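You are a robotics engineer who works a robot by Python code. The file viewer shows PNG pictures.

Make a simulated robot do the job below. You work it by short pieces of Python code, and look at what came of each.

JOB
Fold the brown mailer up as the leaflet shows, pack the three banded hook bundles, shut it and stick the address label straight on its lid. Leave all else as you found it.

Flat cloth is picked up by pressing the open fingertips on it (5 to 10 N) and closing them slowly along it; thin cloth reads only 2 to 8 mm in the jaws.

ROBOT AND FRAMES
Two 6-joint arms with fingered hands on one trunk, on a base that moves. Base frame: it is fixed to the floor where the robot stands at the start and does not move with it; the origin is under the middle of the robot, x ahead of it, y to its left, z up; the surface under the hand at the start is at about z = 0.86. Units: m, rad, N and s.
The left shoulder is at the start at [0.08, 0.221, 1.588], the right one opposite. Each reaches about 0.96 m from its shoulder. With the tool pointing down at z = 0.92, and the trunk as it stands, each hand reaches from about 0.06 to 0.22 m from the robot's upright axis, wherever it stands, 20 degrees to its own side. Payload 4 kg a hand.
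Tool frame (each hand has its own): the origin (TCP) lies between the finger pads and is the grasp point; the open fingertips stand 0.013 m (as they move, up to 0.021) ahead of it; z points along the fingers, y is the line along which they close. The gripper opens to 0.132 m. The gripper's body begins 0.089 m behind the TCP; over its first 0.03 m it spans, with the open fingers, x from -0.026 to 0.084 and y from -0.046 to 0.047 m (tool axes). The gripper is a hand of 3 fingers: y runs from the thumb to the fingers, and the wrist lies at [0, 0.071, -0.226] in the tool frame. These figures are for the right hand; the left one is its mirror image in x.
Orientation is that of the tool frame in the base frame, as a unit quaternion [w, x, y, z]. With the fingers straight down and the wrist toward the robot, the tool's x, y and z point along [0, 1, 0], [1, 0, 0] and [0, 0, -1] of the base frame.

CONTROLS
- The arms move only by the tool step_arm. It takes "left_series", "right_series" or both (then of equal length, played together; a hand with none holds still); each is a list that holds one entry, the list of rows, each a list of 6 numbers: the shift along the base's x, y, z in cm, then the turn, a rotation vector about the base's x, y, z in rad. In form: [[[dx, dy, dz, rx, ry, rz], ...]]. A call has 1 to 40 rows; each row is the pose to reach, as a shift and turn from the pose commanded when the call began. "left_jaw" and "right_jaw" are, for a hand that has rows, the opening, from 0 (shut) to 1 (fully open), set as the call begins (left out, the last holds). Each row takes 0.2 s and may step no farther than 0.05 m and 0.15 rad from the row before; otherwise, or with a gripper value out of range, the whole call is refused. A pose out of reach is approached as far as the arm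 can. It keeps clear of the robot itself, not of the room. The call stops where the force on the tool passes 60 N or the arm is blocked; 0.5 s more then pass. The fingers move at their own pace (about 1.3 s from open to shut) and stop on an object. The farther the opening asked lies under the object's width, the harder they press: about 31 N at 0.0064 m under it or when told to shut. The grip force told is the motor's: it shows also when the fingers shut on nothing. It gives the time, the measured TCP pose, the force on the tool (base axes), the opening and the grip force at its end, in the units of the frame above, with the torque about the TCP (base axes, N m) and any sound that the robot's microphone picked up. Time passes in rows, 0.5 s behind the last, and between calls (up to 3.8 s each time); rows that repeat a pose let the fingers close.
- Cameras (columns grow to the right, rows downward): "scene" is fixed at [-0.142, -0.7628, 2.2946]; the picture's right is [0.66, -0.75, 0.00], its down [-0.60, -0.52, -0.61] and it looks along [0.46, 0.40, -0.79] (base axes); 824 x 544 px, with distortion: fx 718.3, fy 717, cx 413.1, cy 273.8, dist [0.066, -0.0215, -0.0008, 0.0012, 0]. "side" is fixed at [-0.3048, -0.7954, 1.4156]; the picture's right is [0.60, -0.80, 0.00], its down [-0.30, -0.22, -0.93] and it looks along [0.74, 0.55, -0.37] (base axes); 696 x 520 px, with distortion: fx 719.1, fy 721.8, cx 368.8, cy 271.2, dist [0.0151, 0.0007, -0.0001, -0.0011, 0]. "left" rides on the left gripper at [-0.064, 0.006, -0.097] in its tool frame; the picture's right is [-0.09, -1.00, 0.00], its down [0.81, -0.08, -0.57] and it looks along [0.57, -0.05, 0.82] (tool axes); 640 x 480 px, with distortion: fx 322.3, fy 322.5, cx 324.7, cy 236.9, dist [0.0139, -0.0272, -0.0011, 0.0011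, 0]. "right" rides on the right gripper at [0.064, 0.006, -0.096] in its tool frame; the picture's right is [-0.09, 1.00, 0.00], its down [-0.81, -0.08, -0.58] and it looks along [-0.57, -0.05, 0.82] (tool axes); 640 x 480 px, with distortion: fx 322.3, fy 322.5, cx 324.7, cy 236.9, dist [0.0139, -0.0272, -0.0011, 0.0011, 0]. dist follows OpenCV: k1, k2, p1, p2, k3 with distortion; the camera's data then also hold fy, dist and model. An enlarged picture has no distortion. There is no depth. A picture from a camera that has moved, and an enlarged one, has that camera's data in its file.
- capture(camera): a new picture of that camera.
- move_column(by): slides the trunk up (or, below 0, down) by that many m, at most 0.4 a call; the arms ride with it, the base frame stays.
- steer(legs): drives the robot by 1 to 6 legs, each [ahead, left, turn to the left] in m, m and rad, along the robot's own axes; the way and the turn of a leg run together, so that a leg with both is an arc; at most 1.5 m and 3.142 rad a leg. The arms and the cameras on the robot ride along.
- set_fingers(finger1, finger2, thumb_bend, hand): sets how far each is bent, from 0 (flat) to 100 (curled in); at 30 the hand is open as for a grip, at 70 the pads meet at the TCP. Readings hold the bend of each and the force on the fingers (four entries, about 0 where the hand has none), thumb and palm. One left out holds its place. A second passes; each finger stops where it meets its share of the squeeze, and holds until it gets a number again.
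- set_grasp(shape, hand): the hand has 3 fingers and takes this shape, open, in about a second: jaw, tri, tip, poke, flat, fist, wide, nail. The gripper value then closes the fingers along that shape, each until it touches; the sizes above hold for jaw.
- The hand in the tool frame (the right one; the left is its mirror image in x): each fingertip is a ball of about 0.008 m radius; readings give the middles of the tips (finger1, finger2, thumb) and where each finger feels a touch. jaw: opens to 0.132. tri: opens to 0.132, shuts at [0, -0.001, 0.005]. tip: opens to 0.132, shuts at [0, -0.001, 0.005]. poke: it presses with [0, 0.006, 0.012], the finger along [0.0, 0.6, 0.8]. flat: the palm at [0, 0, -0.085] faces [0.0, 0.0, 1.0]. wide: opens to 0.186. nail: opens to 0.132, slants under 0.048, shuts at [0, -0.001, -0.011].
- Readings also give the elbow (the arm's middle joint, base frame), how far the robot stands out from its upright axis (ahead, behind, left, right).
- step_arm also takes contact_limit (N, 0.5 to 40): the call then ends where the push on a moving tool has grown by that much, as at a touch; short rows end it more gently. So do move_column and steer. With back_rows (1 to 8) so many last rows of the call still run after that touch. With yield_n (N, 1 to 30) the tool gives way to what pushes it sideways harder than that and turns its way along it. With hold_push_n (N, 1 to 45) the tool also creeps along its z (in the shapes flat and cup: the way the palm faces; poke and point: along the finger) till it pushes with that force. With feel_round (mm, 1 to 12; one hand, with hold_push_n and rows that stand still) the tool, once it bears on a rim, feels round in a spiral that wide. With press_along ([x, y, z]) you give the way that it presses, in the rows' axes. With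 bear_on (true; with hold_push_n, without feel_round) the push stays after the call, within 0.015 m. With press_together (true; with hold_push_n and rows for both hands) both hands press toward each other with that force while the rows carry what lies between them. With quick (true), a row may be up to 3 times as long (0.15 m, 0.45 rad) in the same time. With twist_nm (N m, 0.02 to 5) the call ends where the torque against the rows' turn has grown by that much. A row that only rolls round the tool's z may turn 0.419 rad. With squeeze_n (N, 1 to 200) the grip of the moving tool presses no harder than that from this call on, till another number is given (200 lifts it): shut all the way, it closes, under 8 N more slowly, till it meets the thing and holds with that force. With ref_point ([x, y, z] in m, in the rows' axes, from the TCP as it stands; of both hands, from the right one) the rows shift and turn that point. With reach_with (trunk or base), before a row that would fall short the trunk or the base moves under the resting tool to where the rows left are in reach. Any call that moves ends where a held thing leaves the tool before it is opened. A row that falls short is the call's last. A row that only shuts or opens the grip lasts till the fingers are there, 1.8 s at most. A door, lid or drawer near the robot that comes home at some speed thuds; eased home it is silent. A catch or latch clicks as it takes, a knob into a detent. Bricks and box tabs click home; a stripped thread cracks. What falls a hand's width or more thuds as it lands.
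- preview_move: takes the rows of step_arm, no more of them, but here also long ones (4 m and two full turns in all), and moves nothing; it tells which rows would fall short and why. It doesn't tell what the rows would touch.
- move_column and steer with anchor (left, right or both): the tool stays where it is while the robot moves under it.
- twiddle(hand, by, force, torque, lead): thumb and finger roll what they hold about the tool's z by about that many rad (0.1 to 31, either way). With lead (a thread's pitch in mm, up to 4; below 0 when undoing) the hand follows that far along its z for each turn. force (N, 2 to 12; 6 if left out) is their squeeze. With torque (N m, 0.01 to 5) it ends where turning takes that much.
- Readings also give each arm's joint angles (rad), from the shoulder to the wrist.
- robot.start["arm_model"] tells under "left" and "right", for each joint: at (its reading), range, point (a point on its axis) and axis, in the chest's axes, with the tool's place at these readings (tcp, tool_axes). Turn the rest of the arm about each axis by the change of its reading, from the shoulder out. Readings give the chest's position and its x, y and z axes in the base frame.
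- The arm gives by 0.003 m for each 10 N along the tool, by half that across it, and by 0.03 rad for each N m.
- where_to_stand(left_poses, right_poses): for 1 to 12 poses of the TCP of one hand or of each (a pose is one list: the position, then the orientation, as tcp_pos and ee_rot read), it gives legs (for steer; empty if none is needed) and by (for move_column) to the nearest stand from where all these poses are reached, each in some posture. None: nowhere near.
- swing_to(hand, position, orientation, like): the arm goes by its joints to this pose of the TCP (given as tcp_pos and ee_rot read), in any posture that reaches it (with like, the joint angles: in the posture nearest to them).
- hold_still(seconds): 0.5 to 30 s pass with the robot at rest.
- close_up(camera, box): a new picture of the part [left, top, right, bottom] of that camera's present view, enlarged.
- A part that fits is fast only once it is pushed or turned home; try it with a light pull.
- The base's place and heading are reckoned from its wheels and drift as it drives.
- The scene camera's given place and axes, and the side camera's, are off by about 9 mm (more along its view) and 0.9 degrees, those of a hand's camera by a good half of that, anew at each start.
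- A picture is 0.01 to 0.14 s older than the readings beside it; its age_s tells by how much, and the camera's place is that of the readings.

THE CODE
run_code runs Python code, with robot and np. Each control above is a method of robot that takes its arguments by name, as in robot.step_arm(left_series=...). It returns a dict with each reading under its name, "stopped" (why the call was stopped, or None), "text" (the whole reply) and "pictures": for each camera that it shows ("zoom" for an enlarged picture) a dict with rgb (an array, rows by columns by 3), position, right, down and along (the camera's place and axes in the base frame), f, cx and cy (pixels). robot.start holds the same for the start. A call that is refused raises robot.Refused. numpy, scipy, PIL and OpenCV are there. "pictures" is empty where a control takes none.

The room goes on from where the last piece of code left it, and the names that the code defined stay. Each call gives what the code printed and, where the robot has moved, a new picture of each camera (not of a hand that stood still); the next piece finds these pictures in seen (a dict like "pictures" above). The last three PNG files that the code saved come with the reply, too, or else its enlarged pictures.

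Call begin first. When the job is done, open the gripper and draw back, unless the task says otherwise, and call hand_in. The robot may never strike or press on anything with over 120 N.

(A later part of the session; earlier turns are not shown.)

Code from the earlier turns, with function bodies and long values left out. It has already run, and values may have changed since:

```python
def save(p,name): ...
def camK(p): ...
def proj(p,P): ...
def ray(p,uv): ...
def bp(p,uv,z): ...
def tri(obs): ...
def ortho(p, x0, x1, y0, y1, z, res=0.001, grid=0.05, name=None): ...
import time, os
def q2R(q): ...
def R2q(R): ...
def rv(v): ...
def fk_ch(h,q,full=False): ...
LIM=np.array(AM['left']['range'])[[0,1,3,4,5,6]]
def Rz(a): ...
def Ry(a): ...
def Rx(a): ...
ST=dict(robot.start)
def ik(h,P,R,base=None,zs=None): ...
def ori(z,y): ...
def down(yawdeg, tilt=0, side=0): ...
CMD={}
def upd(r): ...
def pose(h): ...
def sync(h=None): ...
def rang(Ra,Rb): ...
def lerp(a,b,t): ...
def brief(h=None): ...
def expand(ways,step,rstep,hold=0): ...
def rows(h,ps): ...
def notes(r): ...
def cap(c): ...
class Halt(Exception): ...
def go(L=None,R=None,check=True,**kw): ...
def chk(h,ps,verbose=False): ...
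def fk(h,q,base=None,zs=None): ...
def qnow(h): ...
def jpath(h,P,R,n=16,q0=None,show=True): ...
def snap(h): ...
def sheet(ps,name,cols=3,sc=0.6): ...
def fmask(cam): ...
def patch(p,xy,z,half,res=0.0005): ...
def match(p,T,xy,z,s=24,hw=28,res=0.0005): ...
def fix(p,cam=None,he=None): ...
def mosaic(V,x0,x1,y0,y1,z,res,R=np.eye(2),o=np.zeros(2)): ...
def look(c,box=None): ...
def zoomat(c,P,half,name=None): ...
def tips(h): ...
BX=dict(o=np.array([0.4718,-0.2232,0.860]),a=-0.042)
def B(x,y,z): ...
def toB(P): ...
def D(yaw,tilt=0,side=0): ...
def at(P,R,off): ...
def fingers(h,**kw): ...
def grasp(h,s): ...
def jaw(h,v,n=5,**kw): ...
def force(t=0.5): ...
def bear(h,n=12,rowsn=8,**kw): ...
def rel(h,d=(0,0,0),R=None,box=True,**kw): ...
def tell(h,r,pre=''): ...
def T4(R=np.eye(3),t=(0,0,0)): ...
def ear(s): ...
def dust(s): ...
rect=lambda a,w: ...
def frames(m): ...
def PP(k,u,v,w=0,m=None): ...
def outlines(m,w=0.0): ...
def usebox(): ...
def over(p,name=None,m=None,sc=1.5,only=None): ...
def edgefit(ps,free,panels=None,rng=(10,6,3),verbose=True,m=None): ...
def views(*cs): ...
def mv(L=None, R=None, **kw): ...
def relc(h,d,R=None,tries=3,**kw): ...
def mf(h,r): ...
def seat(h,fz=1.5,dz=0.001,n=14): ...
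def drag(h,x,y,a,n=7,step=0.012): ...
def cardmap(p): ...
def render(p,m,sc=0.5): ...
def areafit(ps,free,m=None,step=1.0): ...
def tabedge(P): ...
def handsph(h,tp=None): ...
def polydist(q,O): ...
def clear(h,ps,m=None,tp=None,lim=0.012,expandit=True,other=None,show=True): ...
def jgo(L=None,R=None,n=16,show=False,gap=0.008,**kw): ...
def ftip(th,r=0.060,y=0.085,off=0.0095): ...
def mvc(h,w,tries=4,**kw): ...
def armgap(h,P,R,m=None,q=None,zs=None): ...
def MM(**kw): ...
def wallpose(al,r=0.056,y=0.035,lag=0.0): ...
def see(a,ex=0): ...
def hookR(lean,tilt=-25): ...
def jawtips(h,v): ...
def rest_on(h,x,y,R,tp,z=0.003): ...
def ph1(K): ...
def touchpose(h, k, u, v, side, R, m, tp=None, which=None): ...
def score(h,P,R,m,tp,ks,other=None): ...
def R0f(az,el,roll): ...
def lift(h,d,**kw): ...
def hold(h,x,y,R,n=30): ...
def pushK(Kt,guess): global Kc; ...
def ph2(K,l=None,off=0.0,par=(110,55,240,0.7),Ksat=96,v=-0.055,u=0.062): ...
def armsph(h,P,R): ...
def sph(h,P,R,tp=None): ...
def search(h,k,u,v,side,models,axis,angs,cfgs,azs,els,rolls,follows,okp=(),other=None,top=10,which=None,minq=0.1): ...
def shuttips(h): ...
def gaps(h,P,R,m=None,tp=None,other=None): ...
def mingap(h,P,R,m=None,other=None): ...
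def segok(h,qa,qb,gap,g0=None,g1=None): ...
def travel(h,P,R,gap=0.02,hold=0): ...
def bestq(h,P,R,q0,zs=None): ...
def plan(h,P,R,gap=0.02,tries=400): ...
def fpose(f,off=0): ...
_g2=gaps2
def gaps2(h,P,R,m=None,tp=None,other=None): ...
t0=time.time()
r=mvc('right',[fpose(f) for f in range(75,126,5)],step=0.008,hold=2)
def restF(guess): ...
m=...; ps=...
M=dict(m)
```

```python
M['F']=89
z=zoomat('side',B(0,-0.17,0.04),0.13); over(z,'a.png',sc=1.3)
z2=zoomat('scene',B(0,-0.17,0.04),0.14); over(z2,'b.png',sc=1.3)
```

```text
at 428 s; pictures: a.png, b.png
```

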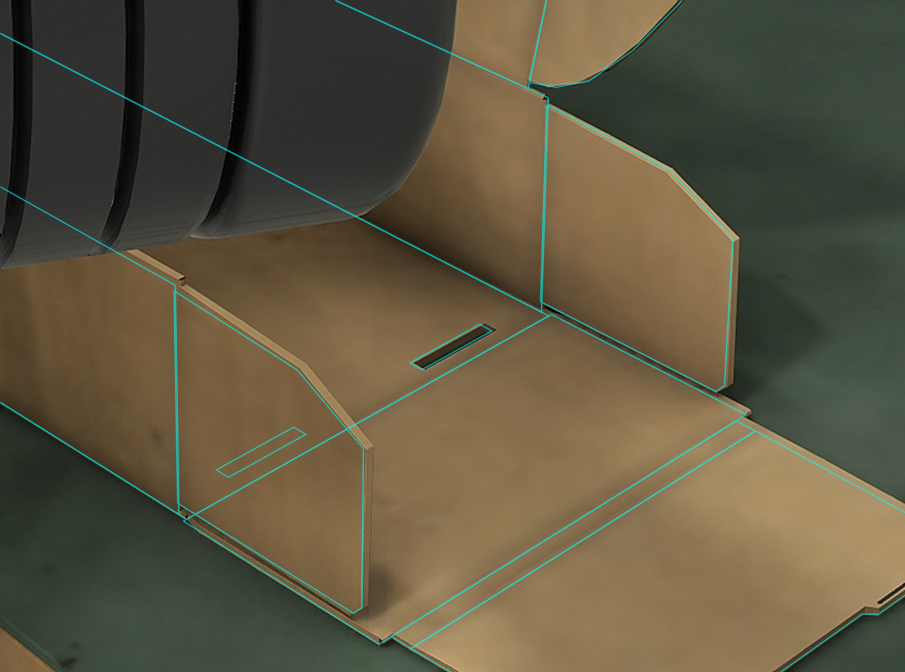

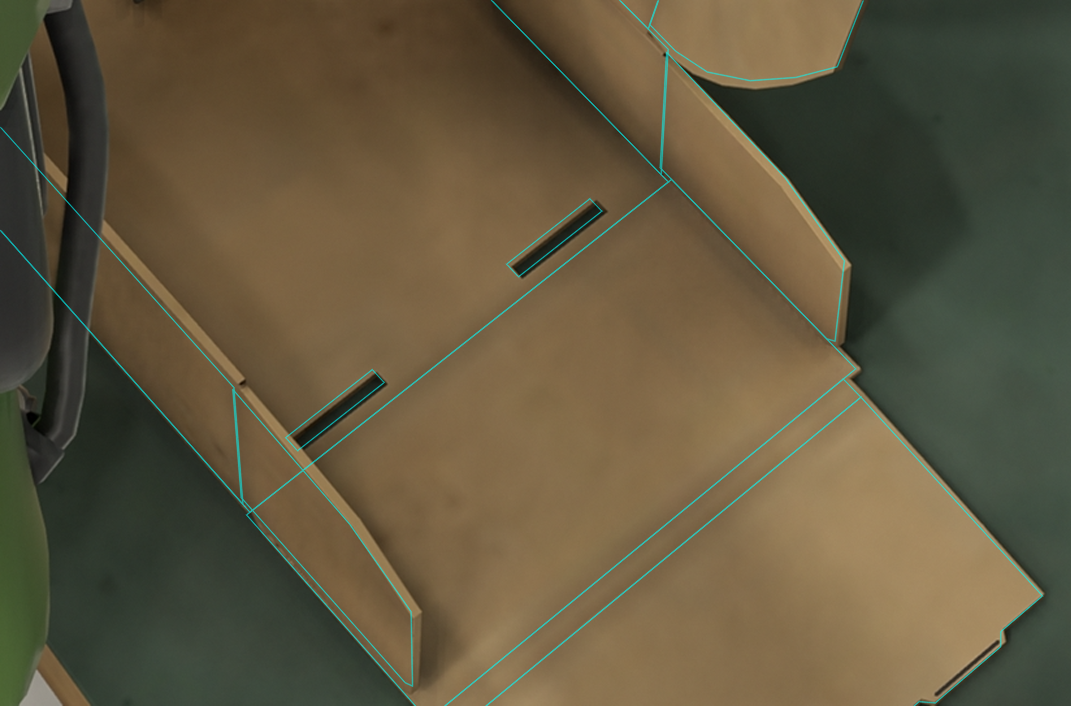

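```python
M['F']=90.3
CF=lambda h:{'open':jawtips(h,1),'shut':shuttips(h)}
angs=(0,45,90,128)
r1=search('right','eFR',0.055,-0.04,-1,[MM(eFR=a) for a in angs],[0,0,1],[a-60 for a in angs],CF('right'),range(20,160,20),(35,50,65,80),range(0,360,30),(0,0.4),top=6)
r2=search('right','eKR',0.055,0.04,-1,[MM(eFR=87,eKR=a) for a in angs],[0,0,-1],[a-60 for a in angs],CF('right'),range(40,200,20),(35,50,65,80),range(0,360,30),(0,0.4),top=6)
```

```text
9 found in 11 s
  gap 2 ik 0.36 dq 2.3 ('open', 20, 65, 60, 0) [0, 0, 2, 2] eFR:th_m
  gap 2 ik 0.21 dq 3.0 ('open', 40, 65, 90, 0) [0, 2, 2, 2] eKR:f1_d
  gap 2 ik 0.28 dq 4.6 ('open', 40, 65, 270, 0.4) [2, 1, 1, 1] eFR:f2_m
  gap 1 ik 0.52 dq 5.1 ('open', 100, 80, 330, 0) [2, 1, 1, 1] eFR:f2_m
  gap 2 ik 0.12 dq 3.6 ('open', 60, 65, 90, 0) [0, 0, 2, 2] dR:f1_p
  gap 2 ik 0.20 dq 4.8 ('shut', 80, 35, 210, 0) [0, 0, 1, 1] eFR:th_m
22 found in 12 s
  gap 8 ik 0.37 dq 4.2 ('open', 140, 65, 270, 0.4) [1, 2, 2, 2] eKR:f2_m
  gap 5 ik 0.55 dq 4.1 ('open', 140, 65, 270, 0) [1, 2, 2, 2] eKR:th_m
  gap 5 ik 0.61 dq 4.8 ('open', 120, 50, 270, 0) [1, 1, 2, 2] eKR:f2_m
  gap 5 ik 0.14 dq 5.4 ('open', 140, 80, 210, 0.4) [2, 2, 2, 2] iR:f1_d
  gap 2 ik 0.63 dq 3.3 ('open', 180, 80, 300, 0) [1, 2, 2, 2] eKR:f2_m
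  gap 3 ik 0.51 dq 4.0 ('open', 120, 65, 270, 0) [1, 1, 2, 2] eKR:f2_m
at 428 s; pictures: none, as the robot has not moved
```

```python
travel('right',B(-0.10,-0.24,0.13),D(-120,0),gap=0.015)
grasp('right','poke'); force(1.0); print(ST['right_fingertips'],ST['right_bend'])
zoomat('side',pose('right')[0]+[0,0,0.05],0.12,'a.png')
```

```text
Traceback (most recent call last):
  File "code75", line 2, in <module>
    travel('right',B(-0.10,-0.24,0.13),D(-120,0),gap=0.015)
    ~~~~~~^^^^^^^^^^^^^^^^^^^^^^^^^^^^^^^^^^^^^^^^^^^^^^^^^
  File "code66", line 43, in travel
    w=plan(h,P,R,gap)
  File "code68", line 10, in plan
    if g1<0.002: raise Halt('goal gap %.3f'%g1)
                 ^^^^^^^^^^^^^^^^^^^^^^^^^^^^^^
Halt: goal gap -0.015
at 428 s; pictures: none, as the robot has not moved
```

```python
print(score('right',B(-0.10,-0.24,0.13),D(-120,0),M,None,()))
travel('right',B(-0.02,-0.27,0.13),D(-50,25),gap=0.015)
grasp('right','poke'); force(1.0); print(ST['right_fingertips'],ST['right_bend'])
zoomat('side',pose('right')[0]+[0,0,0.05],0.12,'a.png')
```

```text
(np.float64(-0.015180189416161172), 'column:arm')
[[0.0121, 0.0144, -0.0209], [-0.0123, 0.0128, -0.0207], [0.0001, 0.0258, -0.0145]] [75.0, 75.0, 76.0]
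at 434 s; pictures: scene, right, side, a.png
```

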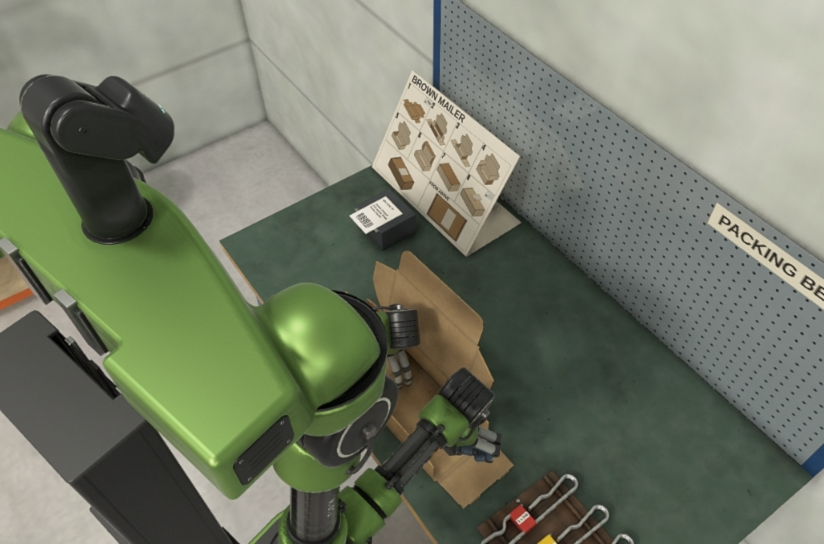

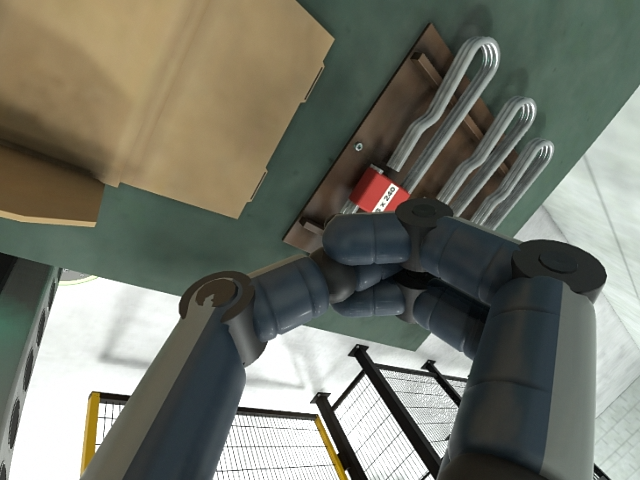

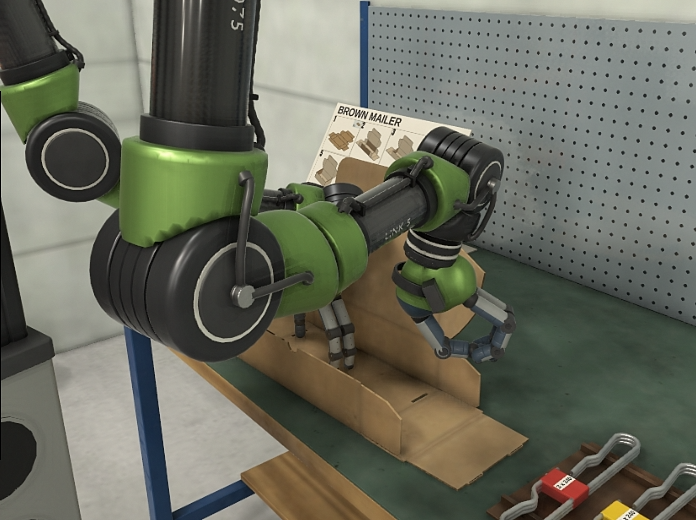

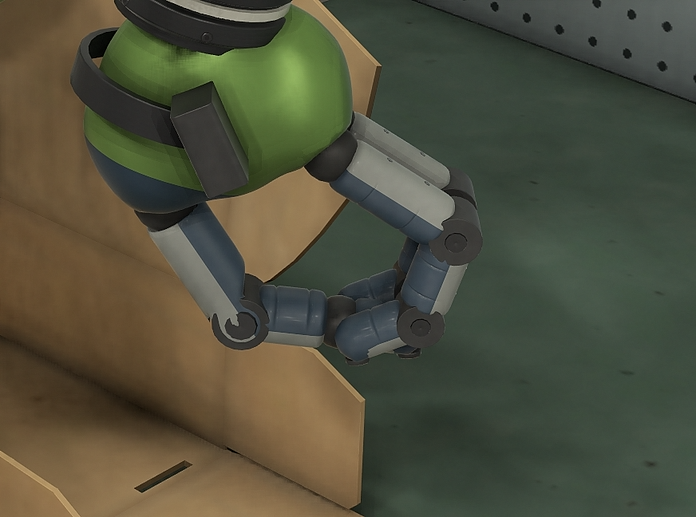

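```python
force(1.5); print(ST['right_fingertips'],ST['right_bend'])
grasp('right','jaw'); force(1.0)
def setf(h,**kw):
    upd(robot.set_fingers(hand=h,**kw))
    for i in range(4):
        b=list(ST[h+'_bend']); force(0.5)
        if np.abs(np.array(b)-ST[h+'_bend']).max()<1.5: break
    print(h,ST[h+'_fingertips'],ST[h+'_bend']); return np.array(ST[h+'_fingertips'])
FR=setf('right',finger1=28,finger2=28,thumb_bend=100)
zoomat('side',pose('right')[0]+[0,0,0.05],0.12,'a.png')
setf('right',thumb_bend=28)
TR=setf('right',finger1=100,finger2=100)
zoomat('side',pose('right')[0]+[0,0,0.05],0.12,'b.png')
```

```text
[[0.0121, 0.0144, -0.0209], [-0.0123, 0.0128, -0.0207], [0.0001, 0.0258, -0.0145]] [75.0, 75.0, 76.0]
right [[0.0118, 0.0754, 0.0036], [-0.012, 0.0752, 0.0056], [0.0001, 0.0272, -0.0257]] [28.0, 27.0, 100.0]
right [[0.0118, 0.0754, 0.0036], [-0.012, 0.0752, 0.0056], [0.0, -0.0772, 0.0025]] [28.0, 27.0, 30.0]
right [[0.0118, -0.0225, -0.0438], [-0.0119, -0.0224, -0.0432], [0.0, -0.0772, 0.0025]] [100.0, 100.0, 30.0]
at 445 s; pictures: scene, right, side, a.png, b.png
```

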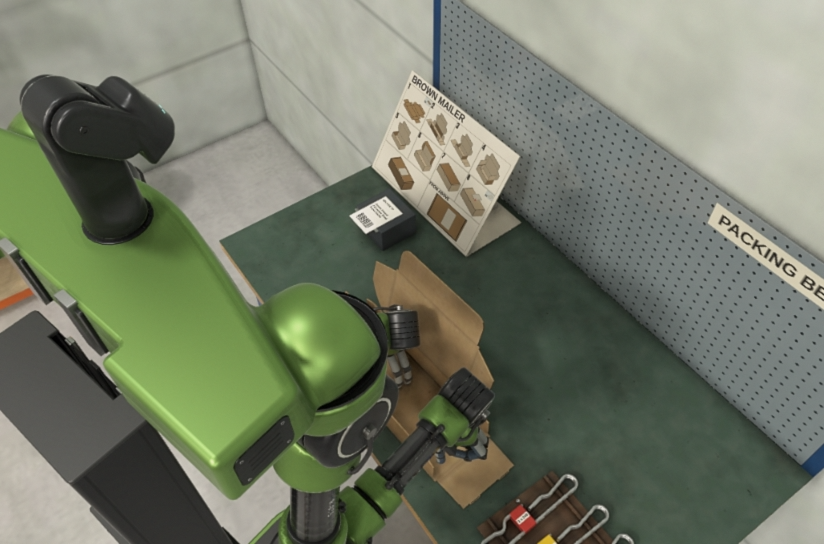

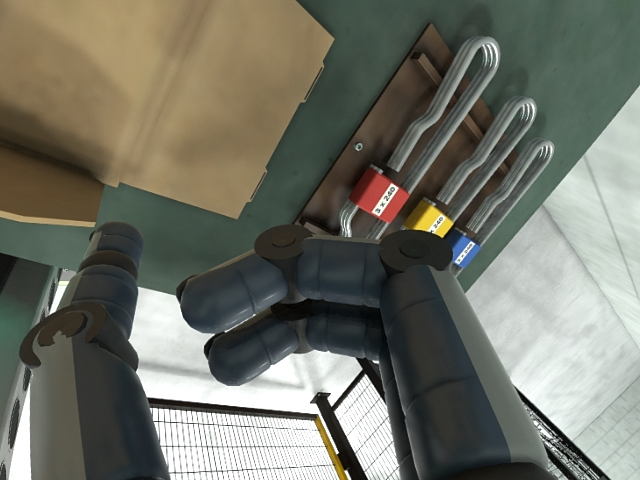

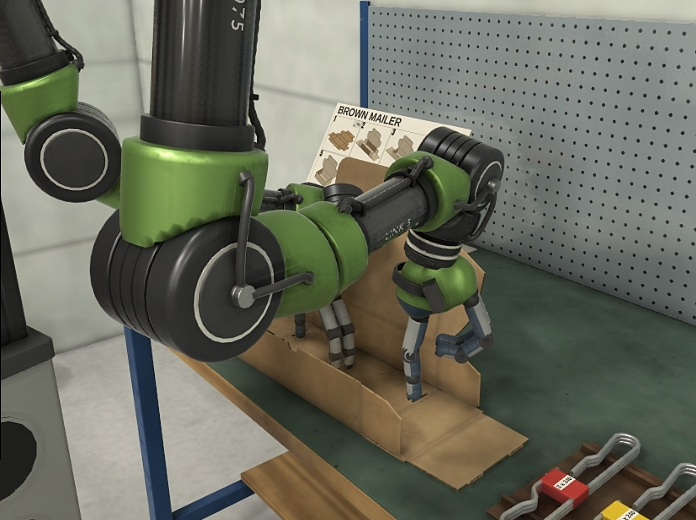

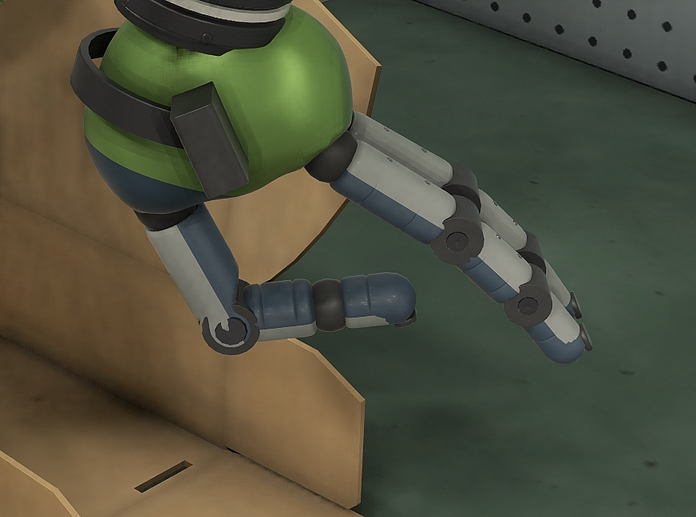

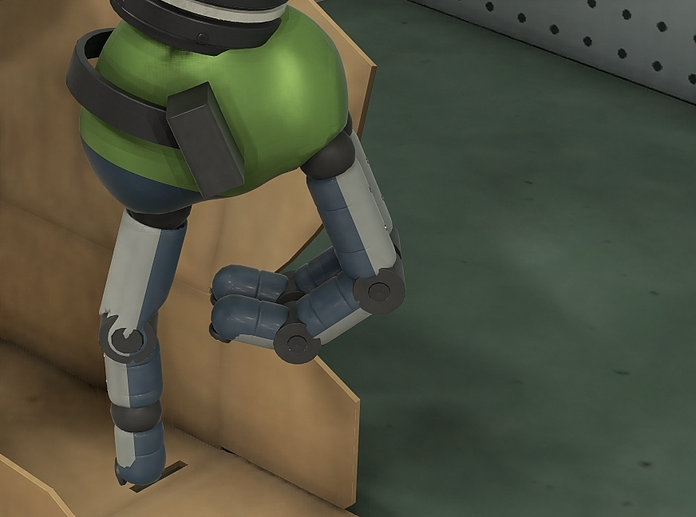

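```python
angs=(0,45,90,128)
r1=search('right','eFR',0.052,-0.045,-1,[MM(eFR=a) for a in angs],[0,0,1],[a-60 for a in angs],{'TR':TR},range(-60,160,20),(35,50,65,80),range(0,360,30),(0,0.4),top=6,which=[2])
r2=search('right','eKR',0.055,0.045,-1,[MM(eFR=87,eKR=a) for a in angs],[0,0,-1],[a-60 for a in angs],{'TR':TR},range(-20,200,20),(35,50,65,80),range(0,360,30),(0,0.4),top=6,which=[2])
```

```text
60 found in 6 s
  gap 9 ik 0.50 dq 2.7 ('TR', 60, 35, 0, 0.4) [2, 2, 2, 2] eFR:th_m
  gap 9 ik 0.42 dq 4.0 ('TR', 80, 35, 330, 0.4) [2, 2, 2, 2] eFR:th_m
  gap 6 ik 0.46 dq 3.0 ('TR', 80, 35, 0, 0.4) [2, 2, 2, 2] eFR:th_m
  gap 5 ik 0.43 dq 2.3 ('TR', 60, 50, 0, 0.4) [2, 2, 2, 2] eFR:th_m
  gap 6 ik 0.55 dq 3.6 ('TR', 80, 50, 330, 0.4) [2, 2, 2, 2] eFR:th_m
  gap 5 ik 0.49 dq 2.5 ('TR', 40, 35, 0, 0.4) [2, 2, 2, 2] eFR:th_m
45 found in 8 s
  gap 9 ik 0.23 dq 3.4 ('TR', 140, 65, 240, 0.4) [2, 2, 2, 2] eKR:th_m
  gap 6 ik 0.22 dq 3.0 ('TR', 160, 65, 270, 0.4) [2, 2, 2, 2] eKR:th_m
  gap 5 ik 0.18 dq 2.5 ('TR', 120, 80, 210, 0.4) [2, 2, 2, 2] eKR:th_m
  gap 4 ik 0.23 dq 2.5 ('TR', 140, 80, 240, 0.4) [2, 2, 2, 2] eKR:th_m
  gap 6 ik 0.13 dq 3.0 ('TR', 140, 80, 210, 0.4) [2, 2, 2, 2] eKR:th_m
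  gap 3 ik 0.29 dq 2.5 ('TR', 160, 80, 270, 0.4) [2, 2, 2, 2] eKR:th_m
at 445 s; pictures: none, as the robot has not moved
```

```python
class Fold:
    def __init__(s,h,k,u,v,axis,par,a0=60,which=[2],side=-1): s.__dict__.update(locals())
    def pose(s,a,off=0):
        mm=MM(**{s.k:a}); R=Rz(BX['a'])@rv(np.array(s.axis)*np.radians((a-s.a0)*s.par[3]))@R0f(*s.par[:3])
        (P,R),i=touchpose(s.h,s.k,s.u,s.v,s.side,R,mm,None,s.which); return (P+s.side*frames(mm)[s.k][:3,2]*off,R)
    def start(s,off=0.012,gap=0.012): travel(s.h,*s.pose(M[s.k],off),gap=gap); s.a=M[s.k]
    def to(s,a,step=0.008,da=6,off=0):
        ws=[s.pose(x,off) for x in np.linspace(s.a,a,max(2,int(abs(a-s.a)/da)+1))[1:]]
        if not chk(s.h,ws): raise Halt('ik')
        r=mvc(s.h,ws,step=step,rstep=0.08,hold=2); s.a=a
        print(s.k,a,'F',mf(s.h,r),ST[s.h+'_finger forces'],r['stopped'] or '',r.get('sound',''))
        if 'out of reach' in r['text']: raise Halt('reach')
f=Fold('right','eFR',0.052,-0.045,[0,0,1],(60,35,0,0.4)); f.start()
f.to(60); f.to(100); f.to(128)
z=zoomat('scene',B(0,-0.12,0.04),0.14); over(z,'a.png',MM(eFR=126),sc=1.2)
f.to(62,step=0.012)
M['eFR']=86
z=zoomat('scene',B(0,-0.12,0.04),0.14); over(z,'b.png',sc=1.2)
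z=zoomat('side',B(0,-0.12,0.04),0.14); over(z,'c.png',sc=1.2)
```

```text
eFR 60 F [-0.5049 -0.5604 -0.37  ] [0.0, 0.0, 0.0, 0.1, 1.3, 0.0]  
eFR 100 F [-0.1991 -0.5096 -0.43  ] [0.0, 0.0, 0.0, 0.1, 0.8, 0.0]  
eFR 128 F [ 0.2937 -1.2791  0.37  ] [0.0, 0.0, 0.0, 0.0, 1.1, 0.0]  
eFR 62 F [ 0.2004 -0.4736 -0.09  ] [0.1, 0.0, 0.0, 0.0, 0.1, 0.0]
at 457 s; pictures: scene, right, side, a.png, b.png, c.png
```

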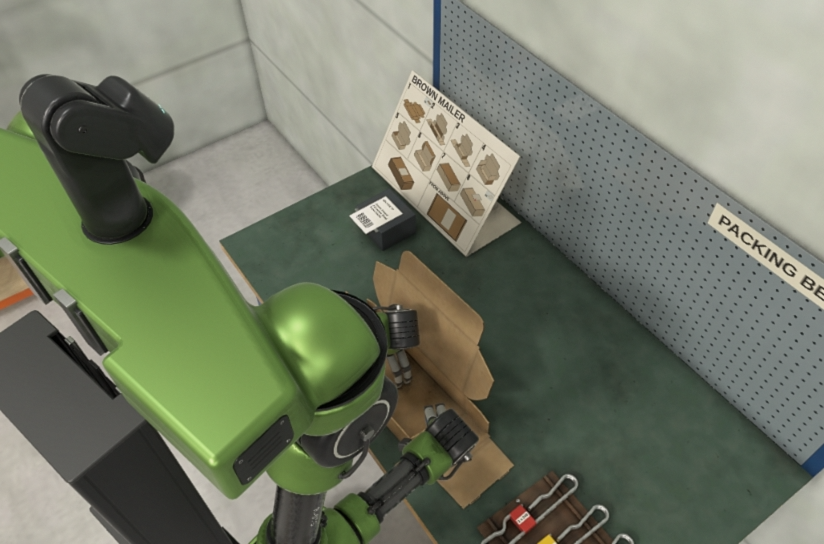

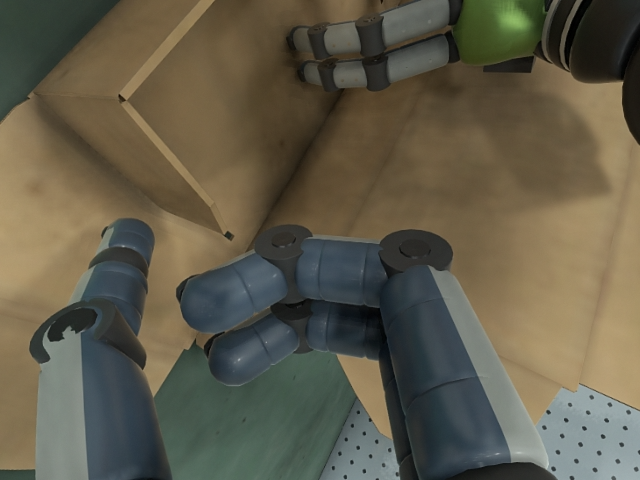

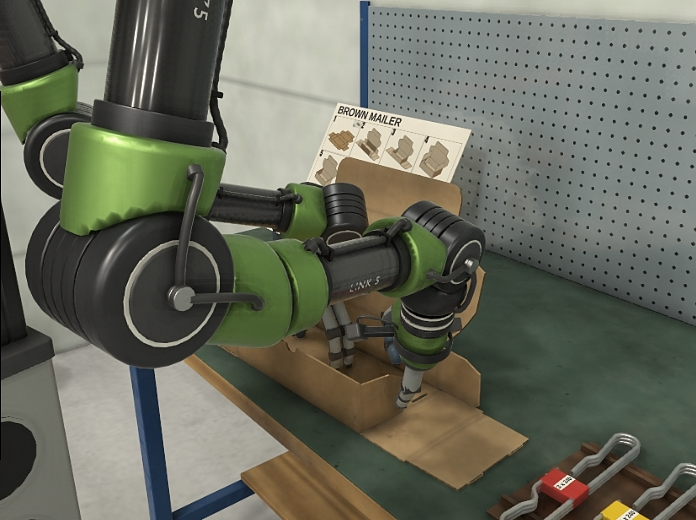

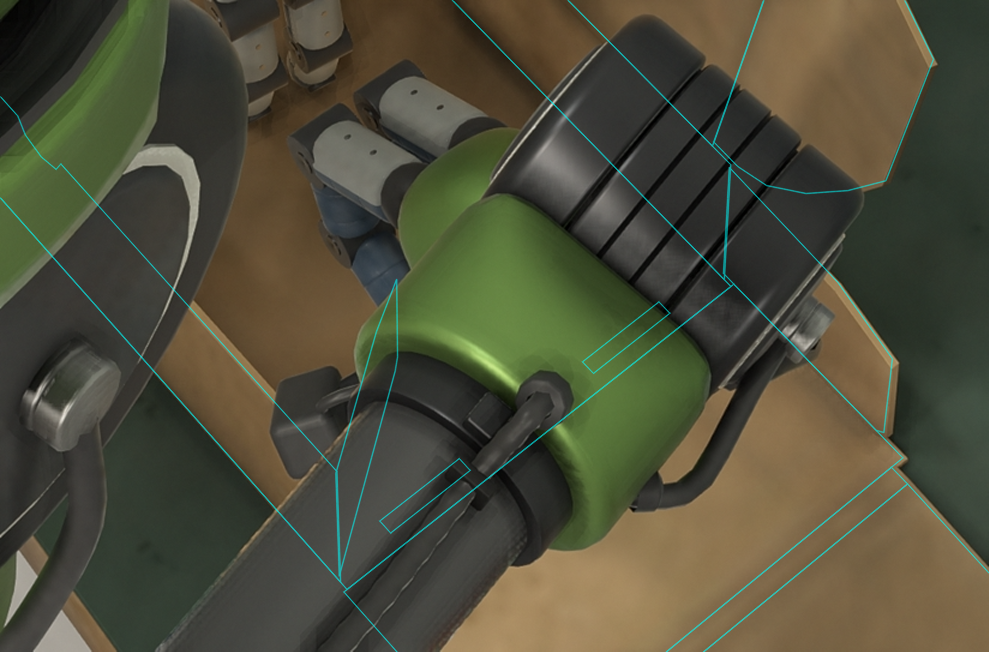

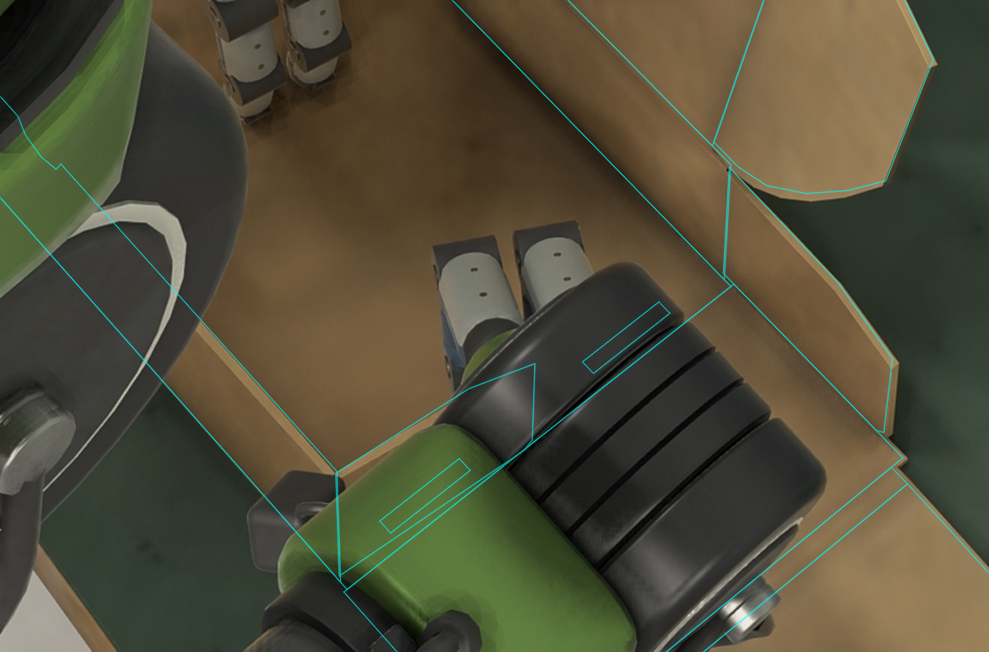

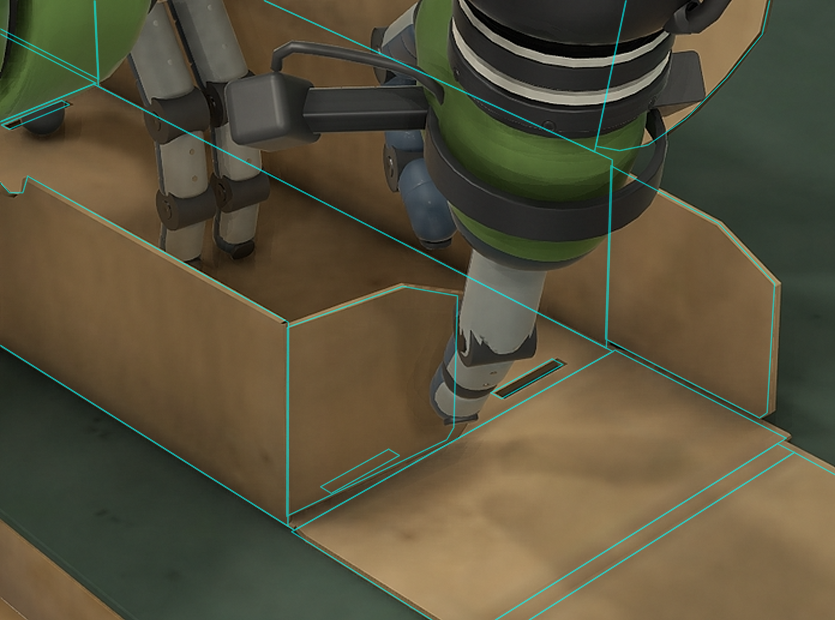

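```python
M['eFR']=87
f=Fold('right','eKR',0.055,0.045,[0,0,-1],(140,65,240,0.4)); f.start()
f.to(60); f.to(100); f.to(128)
f.to(62,step=0.012)
M['eKR']=87
z=zoomat('side',B(0,-0.12,0.04),0.14); over(z,'c.png',sc=1.2)
over(look('right'),'b.png')
```

```text
Traceback (most recent call last):
  File "code80", line 3, in <module>
    f=Fold('right','eKR',0.055,0.045,[0,0,-1],(140,65,240,0.4)); f.start()
                                                                 ~~~~~~~^^
  File "code79", line 7, in start
    def start(s,off=0.012,gap=0.012): travel(s.h,*s.pose(M[s.k],off),gap=gap); s.a=M[s.k]
                                      ~~~~~~^^^^^^^^^^^^^^^^^^^^^^^^^^^^^^^^^
  File "code66", line 43, in travel
    w=plan(h,P,R,gap)
  File "code68", line 8, in plan
    if not s: raise Halt('no ik %s'%ik(h,P,R))
              ^^^^^^^^^^^^^^^^^^^^^^^^^^^^^^^^
Halt: no ik []
at 457 s; pictures: none, as the robot has not moved
```

```python
LIM[2,0]=0.25
class ZS:
    def __init__(s,z): s.z=z
    def __enter__(s): s.o=list(ST['chest position']); ST['chest position']=[s.o[0],s.o[1],s.z]
    def __exit__(s,*a): ST['chest position']=s.o
with ZS(1.53):
    print(ik('left',*CMD['left'])[0])
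    r2=search('right','eKR',0.056,0.045,-1,[MM(eKR=a) for a in (-12,45,90,128)],[0,0,-1],[a-60 for a in angs],{'TR':TR},range(80,200,15),(50,60,70,80),range(180,330,15),(0,0.4),top=8,which=[2])
```

```text
(0.3234855596615338, array([-0.5786,  0.0882,  1.4241, -0.6694, -1.6836, -1.34  ]))
52 found in 7 s
  gap 9 ik 0.13 dq 6.4 ('TR', 140, 50, 255, 0.4) [2, 2, 2, 2] eKR:th_m
  gap 7 ik 0.12 dq 6.0 ('TR', 155, 50, 285, 0.4) [2, 2, 2, 2] eKR:th_m
  gap 7 ik 0.15 dq 5.5 ('TR', 155, 60, 285, 0.4) [2, 2, 2, 2] eKR:th_m
  gap 7 ik 0.10 dq 5.8 ('TR', 140, 60, 255, 0.4) [2, 2, 2, 2] eKR:th_m
  gap 7 ik 0.15 dq 6.5 ('TR', 125, 50, 240, 0.4) [2, 2, 2, 2] eKR:th_m
  gap 5 ik 0.13 dq 5.3 ('TR', 155, 70, 270, 0.4) [2, 2, 2, 2] eKR:th_m
  gap 4 ik 0.13 dq 5.1 ('TR', 170, 70, 285, 0.4) [2, 2, 2, 2] eKR:th_m
  gap 5 ik 0.11 dq 5.9 ('TR', 125, 60, 240, 0.4) [2, 2, 2, 2] eKR:th_m
at 457 s; pictures: none, as the robot has not moved
```

```python
f=Fold('right','eKR',0.056,0.045,[0,0,-1],(140,50,255,0.4))
with ZS(1.53):
    for a in (-12,0,45,90,128): print(a,ik('right',*f.pose(a))[0])
r=upd(robot.move_column(by=1.525-ST['chest position'][2],anchor='both')); print(r['stopped'],ST['chest position'],ST['left_force']); sync()
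f.start()
f.to(60); f.to(100); f.to(128)
f.to(62,step=0.012)
M['eKR']=87
z=zoomat('side',B(0,-0.12,0.04),0.14); over(z,'c.png',sc=1.2)
over(look('right'),'b.png')
```

```text
-12 (0.1016598832135146, array([ 0.3162,  0.6908,  0.3517,  0.734 , -1.8464,  1.5063]))
0 (0.08500347683178067, array([ 0.3522,  0.5157,  0.673 ,  0.7981, -1.9221,  1.6453]))
45 (0.13091983279052832, array([ 0.4511,  0.1595,  1.2059,  0.9525, -1.8762,  1.9279]))
90 (0.36711305661337645, array([ 0.4564, -0.1089,  1.5115,  1.0476, -1.64  ,  2.1259]))
128 (0.6931594845589499, array([ 0.3542, -0.2709,  1.6575,  1.0976, -1.314 ,  2.2848]))
None [-0.0009, -0.2001, 1.5251] [-1.7, 3.7, 29.0]
eKR 60 F [ 10.8378 -14.2152   3.58  ] [0.0, 0.0, 0.0, 0.1, 16.0, 0.1]  
eKR 100 F [  8.79   -16.8365   3.26  ] [0.1, 0.0, 0.0, 0.0, 16.4, 0.1]  
eKR 128 F [  6.0598 -15.7799   2.89  ] [12.5, 4.5, 0.1, 0.1, 3.7, 0.1]  
eKR 62 F [-0.0444 -0.0378 -0.04  ] [0.0, 0.0, 0.0, 0.0, 0.1, 0.0]
at 483 s; pictures: scene, right, side, c.png, b.png
```

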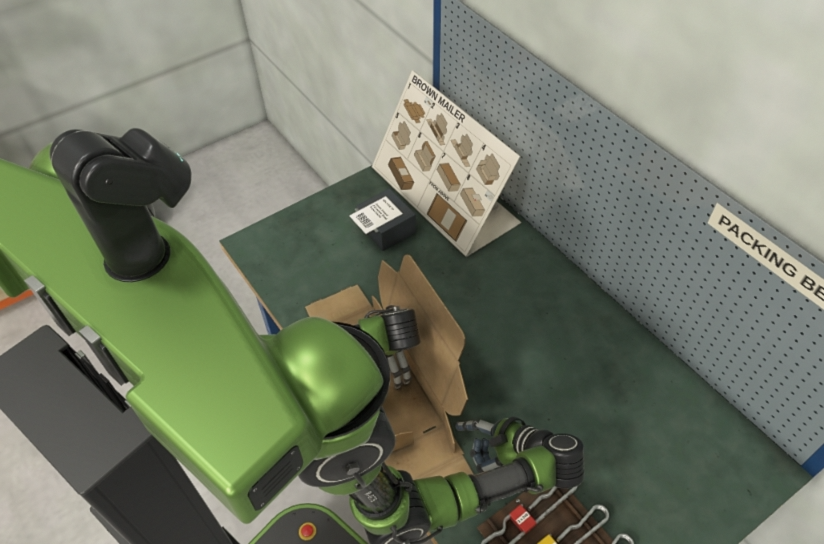

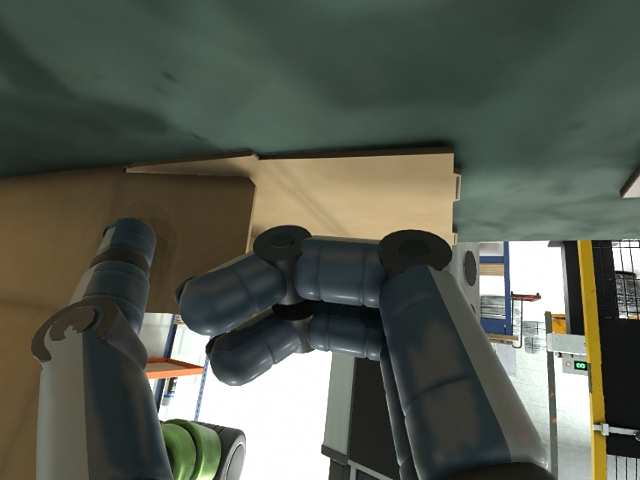

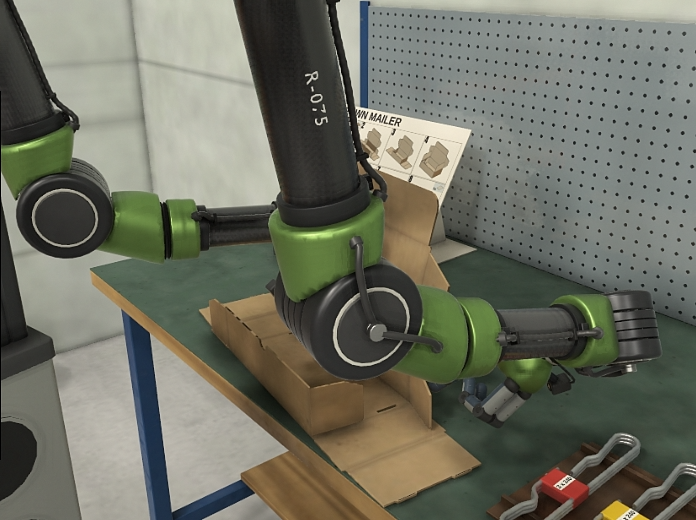

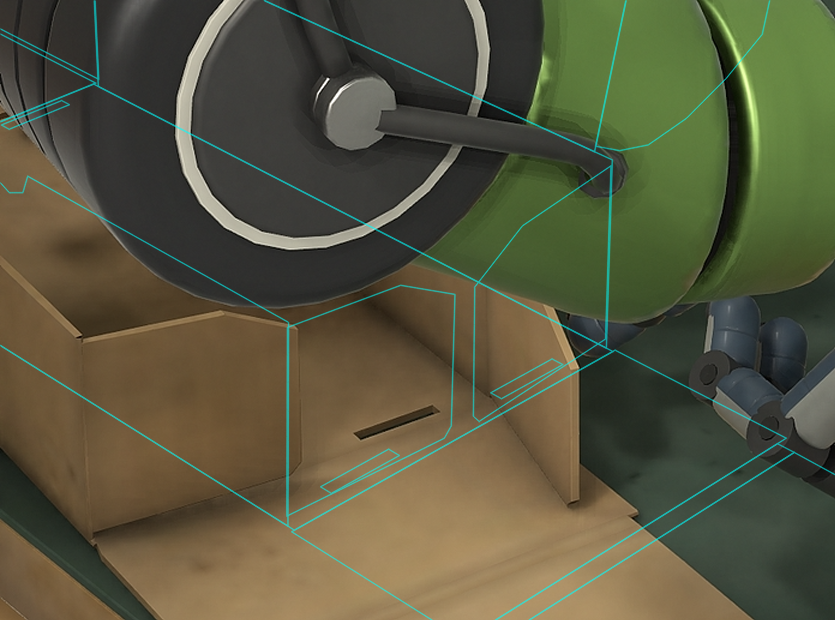

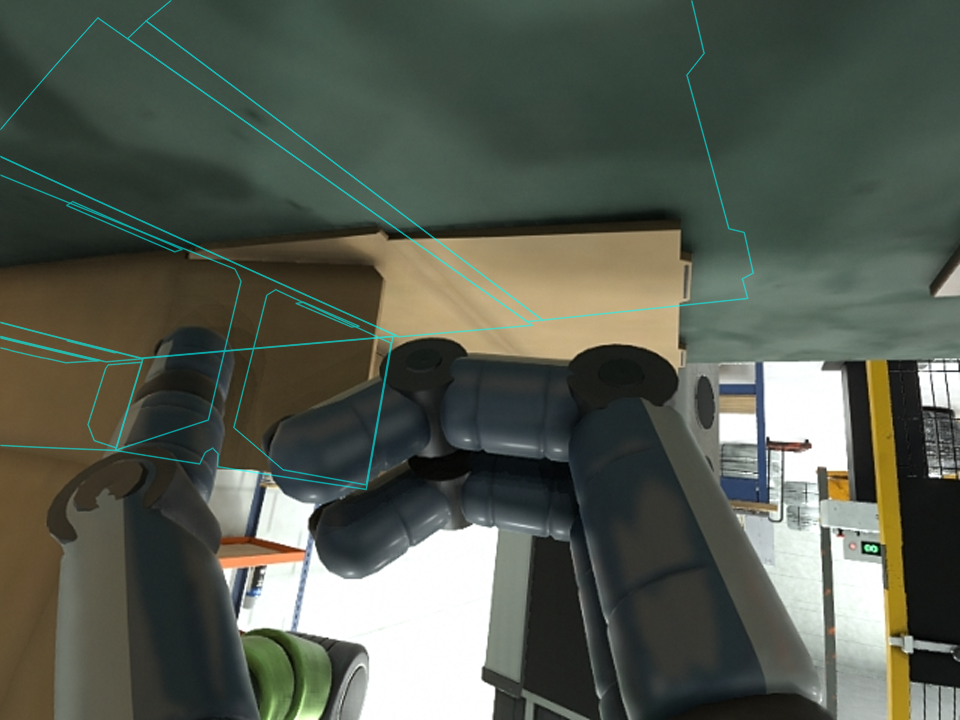

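```python
ps=views()
m=MM(eKR=20,a=-28,x=0.39,y=-0.19)
m=areafit([ps[0],ps[1],ps[3]],['x','y','a'],m=m)
m=edgefit(ps,['x','y','a','K','lid','eKR'],m=m,rng=(12,8,5,3))
over(ps[0],'a.png',m); over(ps[1],'b.png',m); print(ST['left_force'])
```

```text
{'x': 0.3968, 'y': -0.1746, 'a': -21.1, 'K': 92.2, 'lid': -15.9, 'eKR': 11.1} n [189, 207, 5, 58] med 0.54
[-6.2, 3.3, 31.0]
at 483 s; pictures: a.png, b.png
```

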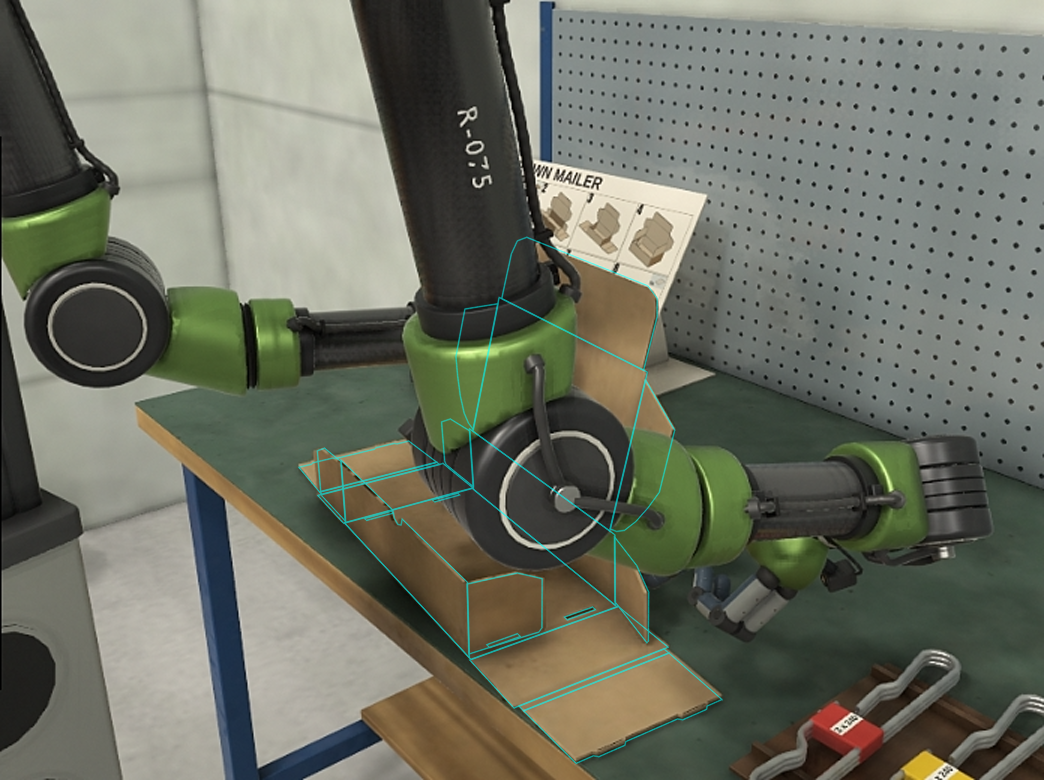

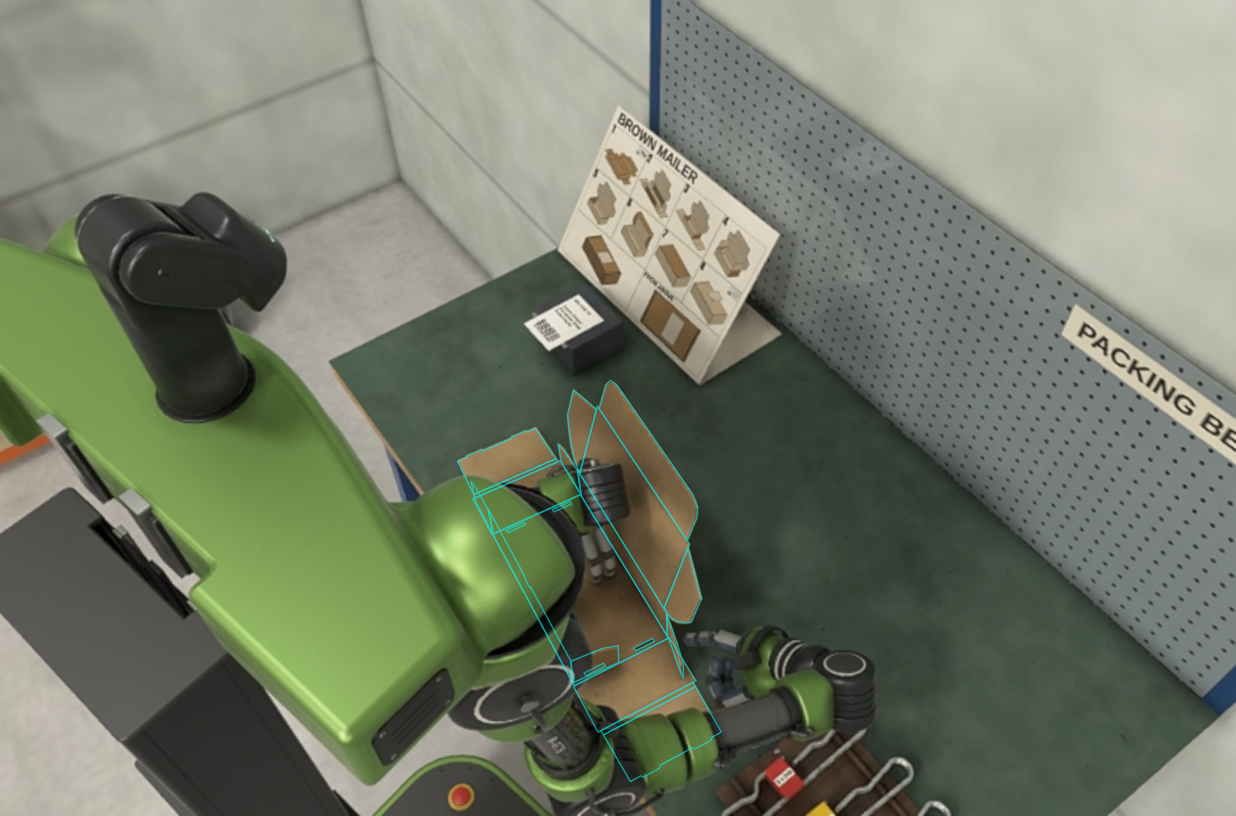

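```python
M=dict(m); usebox(); sync('right')
print(toB(tips('left')))
r2=search('right','eKR',0.058,0.017,-1,[MM(eKR=a) for a in (2,45,90,128)],[0,0,-1],[a-60 for a in angs],{'TR':TR},range(80,200,15),(45,55,65,75,85),range(180,360,15),(0,0.4,0.7),top=8,which=[2])
```

```text
[[ 0.0249 -0.0086  0.0116]
 [ 0.0495 -0.0081  0.012 ]
 [ 0.0342  0.1148  0.0116]]
66 found in 13 s
  gap 4 ik 0.43 dq 1.0 ('TR', 140, 65, 255, 0) [2, 2, 2, 2] eKR:th_m
  gap 5 ik 0.11 dq 0.6 ('TR', 140, 55, 255, 0.4) [2, 2, 2, 2] sR:th_d
  gap 5 ik 0.14 dq 1.1 ('TR', 140, 75, 240, 0.4) [2, 2, 2, 2] sR:th_d
  gap 5 ik 0.10 dq 0.7 ('TR', 155, 55, 270, 0.4) [2, 2, 2, 2] sR:th_d
  gap 3 ik 0.38 dq 1.2 ('TR', 140, 75, 240, 0) [2, 2, 2, 2] eKR:th_m
  gap 5 ik 0.13 dq 1.1 ('TR', 155, 75, 255, 0.4) [2, 2, 2, 2] eFR:f2_d
  gap 2 ik 0.54 dq 1.6 ('TR', 140, 65, 270, 0) [2, 2, 2, 2] eKR:th_m
  gap 2 ik 0.40 dq 1.8 ('TR', 155, 65, 285, 0) [2, 2, 2, 2] eKR:th_m
at 483 s; pictures: none, as the robot has not moved
```

```python
def gto(s,a,lim=4.0,da=6):
    ws=[s.pose(x) for x in np.linspace(s.a,a,max(2,int(abs(a-s.a)/da)+1))[1:]]
    if not chk(s.h,ws): raise Halt('ik')
    r=mvc(s.h,ws,step=0.008,rstep=0.08,hold=2,contact_limit=lim)
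    print(s.k,a,'F',mf(s.h,r),ST[s.h+'_finger forces'],(r['stopped'] or '')[:70],r.get('sound',''))
    if r['stopped'] and 'force' in r['stopped']: raise Halt('force')
    s.a=a
Fold.gto=gto
f=Fold('right','eKR',0.058,0.018,[0,0,-1],(140,65,255,0.15)); f.start(off=0.01,gap=0.008)
f.gto(40); f.gto(70); f.gto(100); f.gto(128)
f.to(62,step=0.012)
M['eKR']=87
z=zoomat('side',B(0,-0.12,0.04),0.14); over(z,'c.png',sc=1.2)
```

```text
eKR 40 F [ 1.4669 -0.4426 -0.23  ] [0.0, 0.0, 0.0, 0.0, 1.3, 0.0]  
eKR 70 F [ 1.3264 -1.2467  0.05  ] [0.0, 0.0, 0.0, 0.0, 0.9, 0.0]  
eKR 100 F [ 0.212  -0.8292 -0.28  ] [0.0, 0.0, 0.1, 0.1, 0.6, 0.0]  
eKR 128 F [-0.2316 -0.9571 -0.02  ] [0.0, 0.1, 0.0, 0.1, 1.0, 0.0]  
eKR 62 F [ 0.1078 -0.28   -0.03  ] [0.0, 0.0, 0.0, 0.0, 0.0, 0.0]
at 497 s; pictures: scene, right, side, c.png
```

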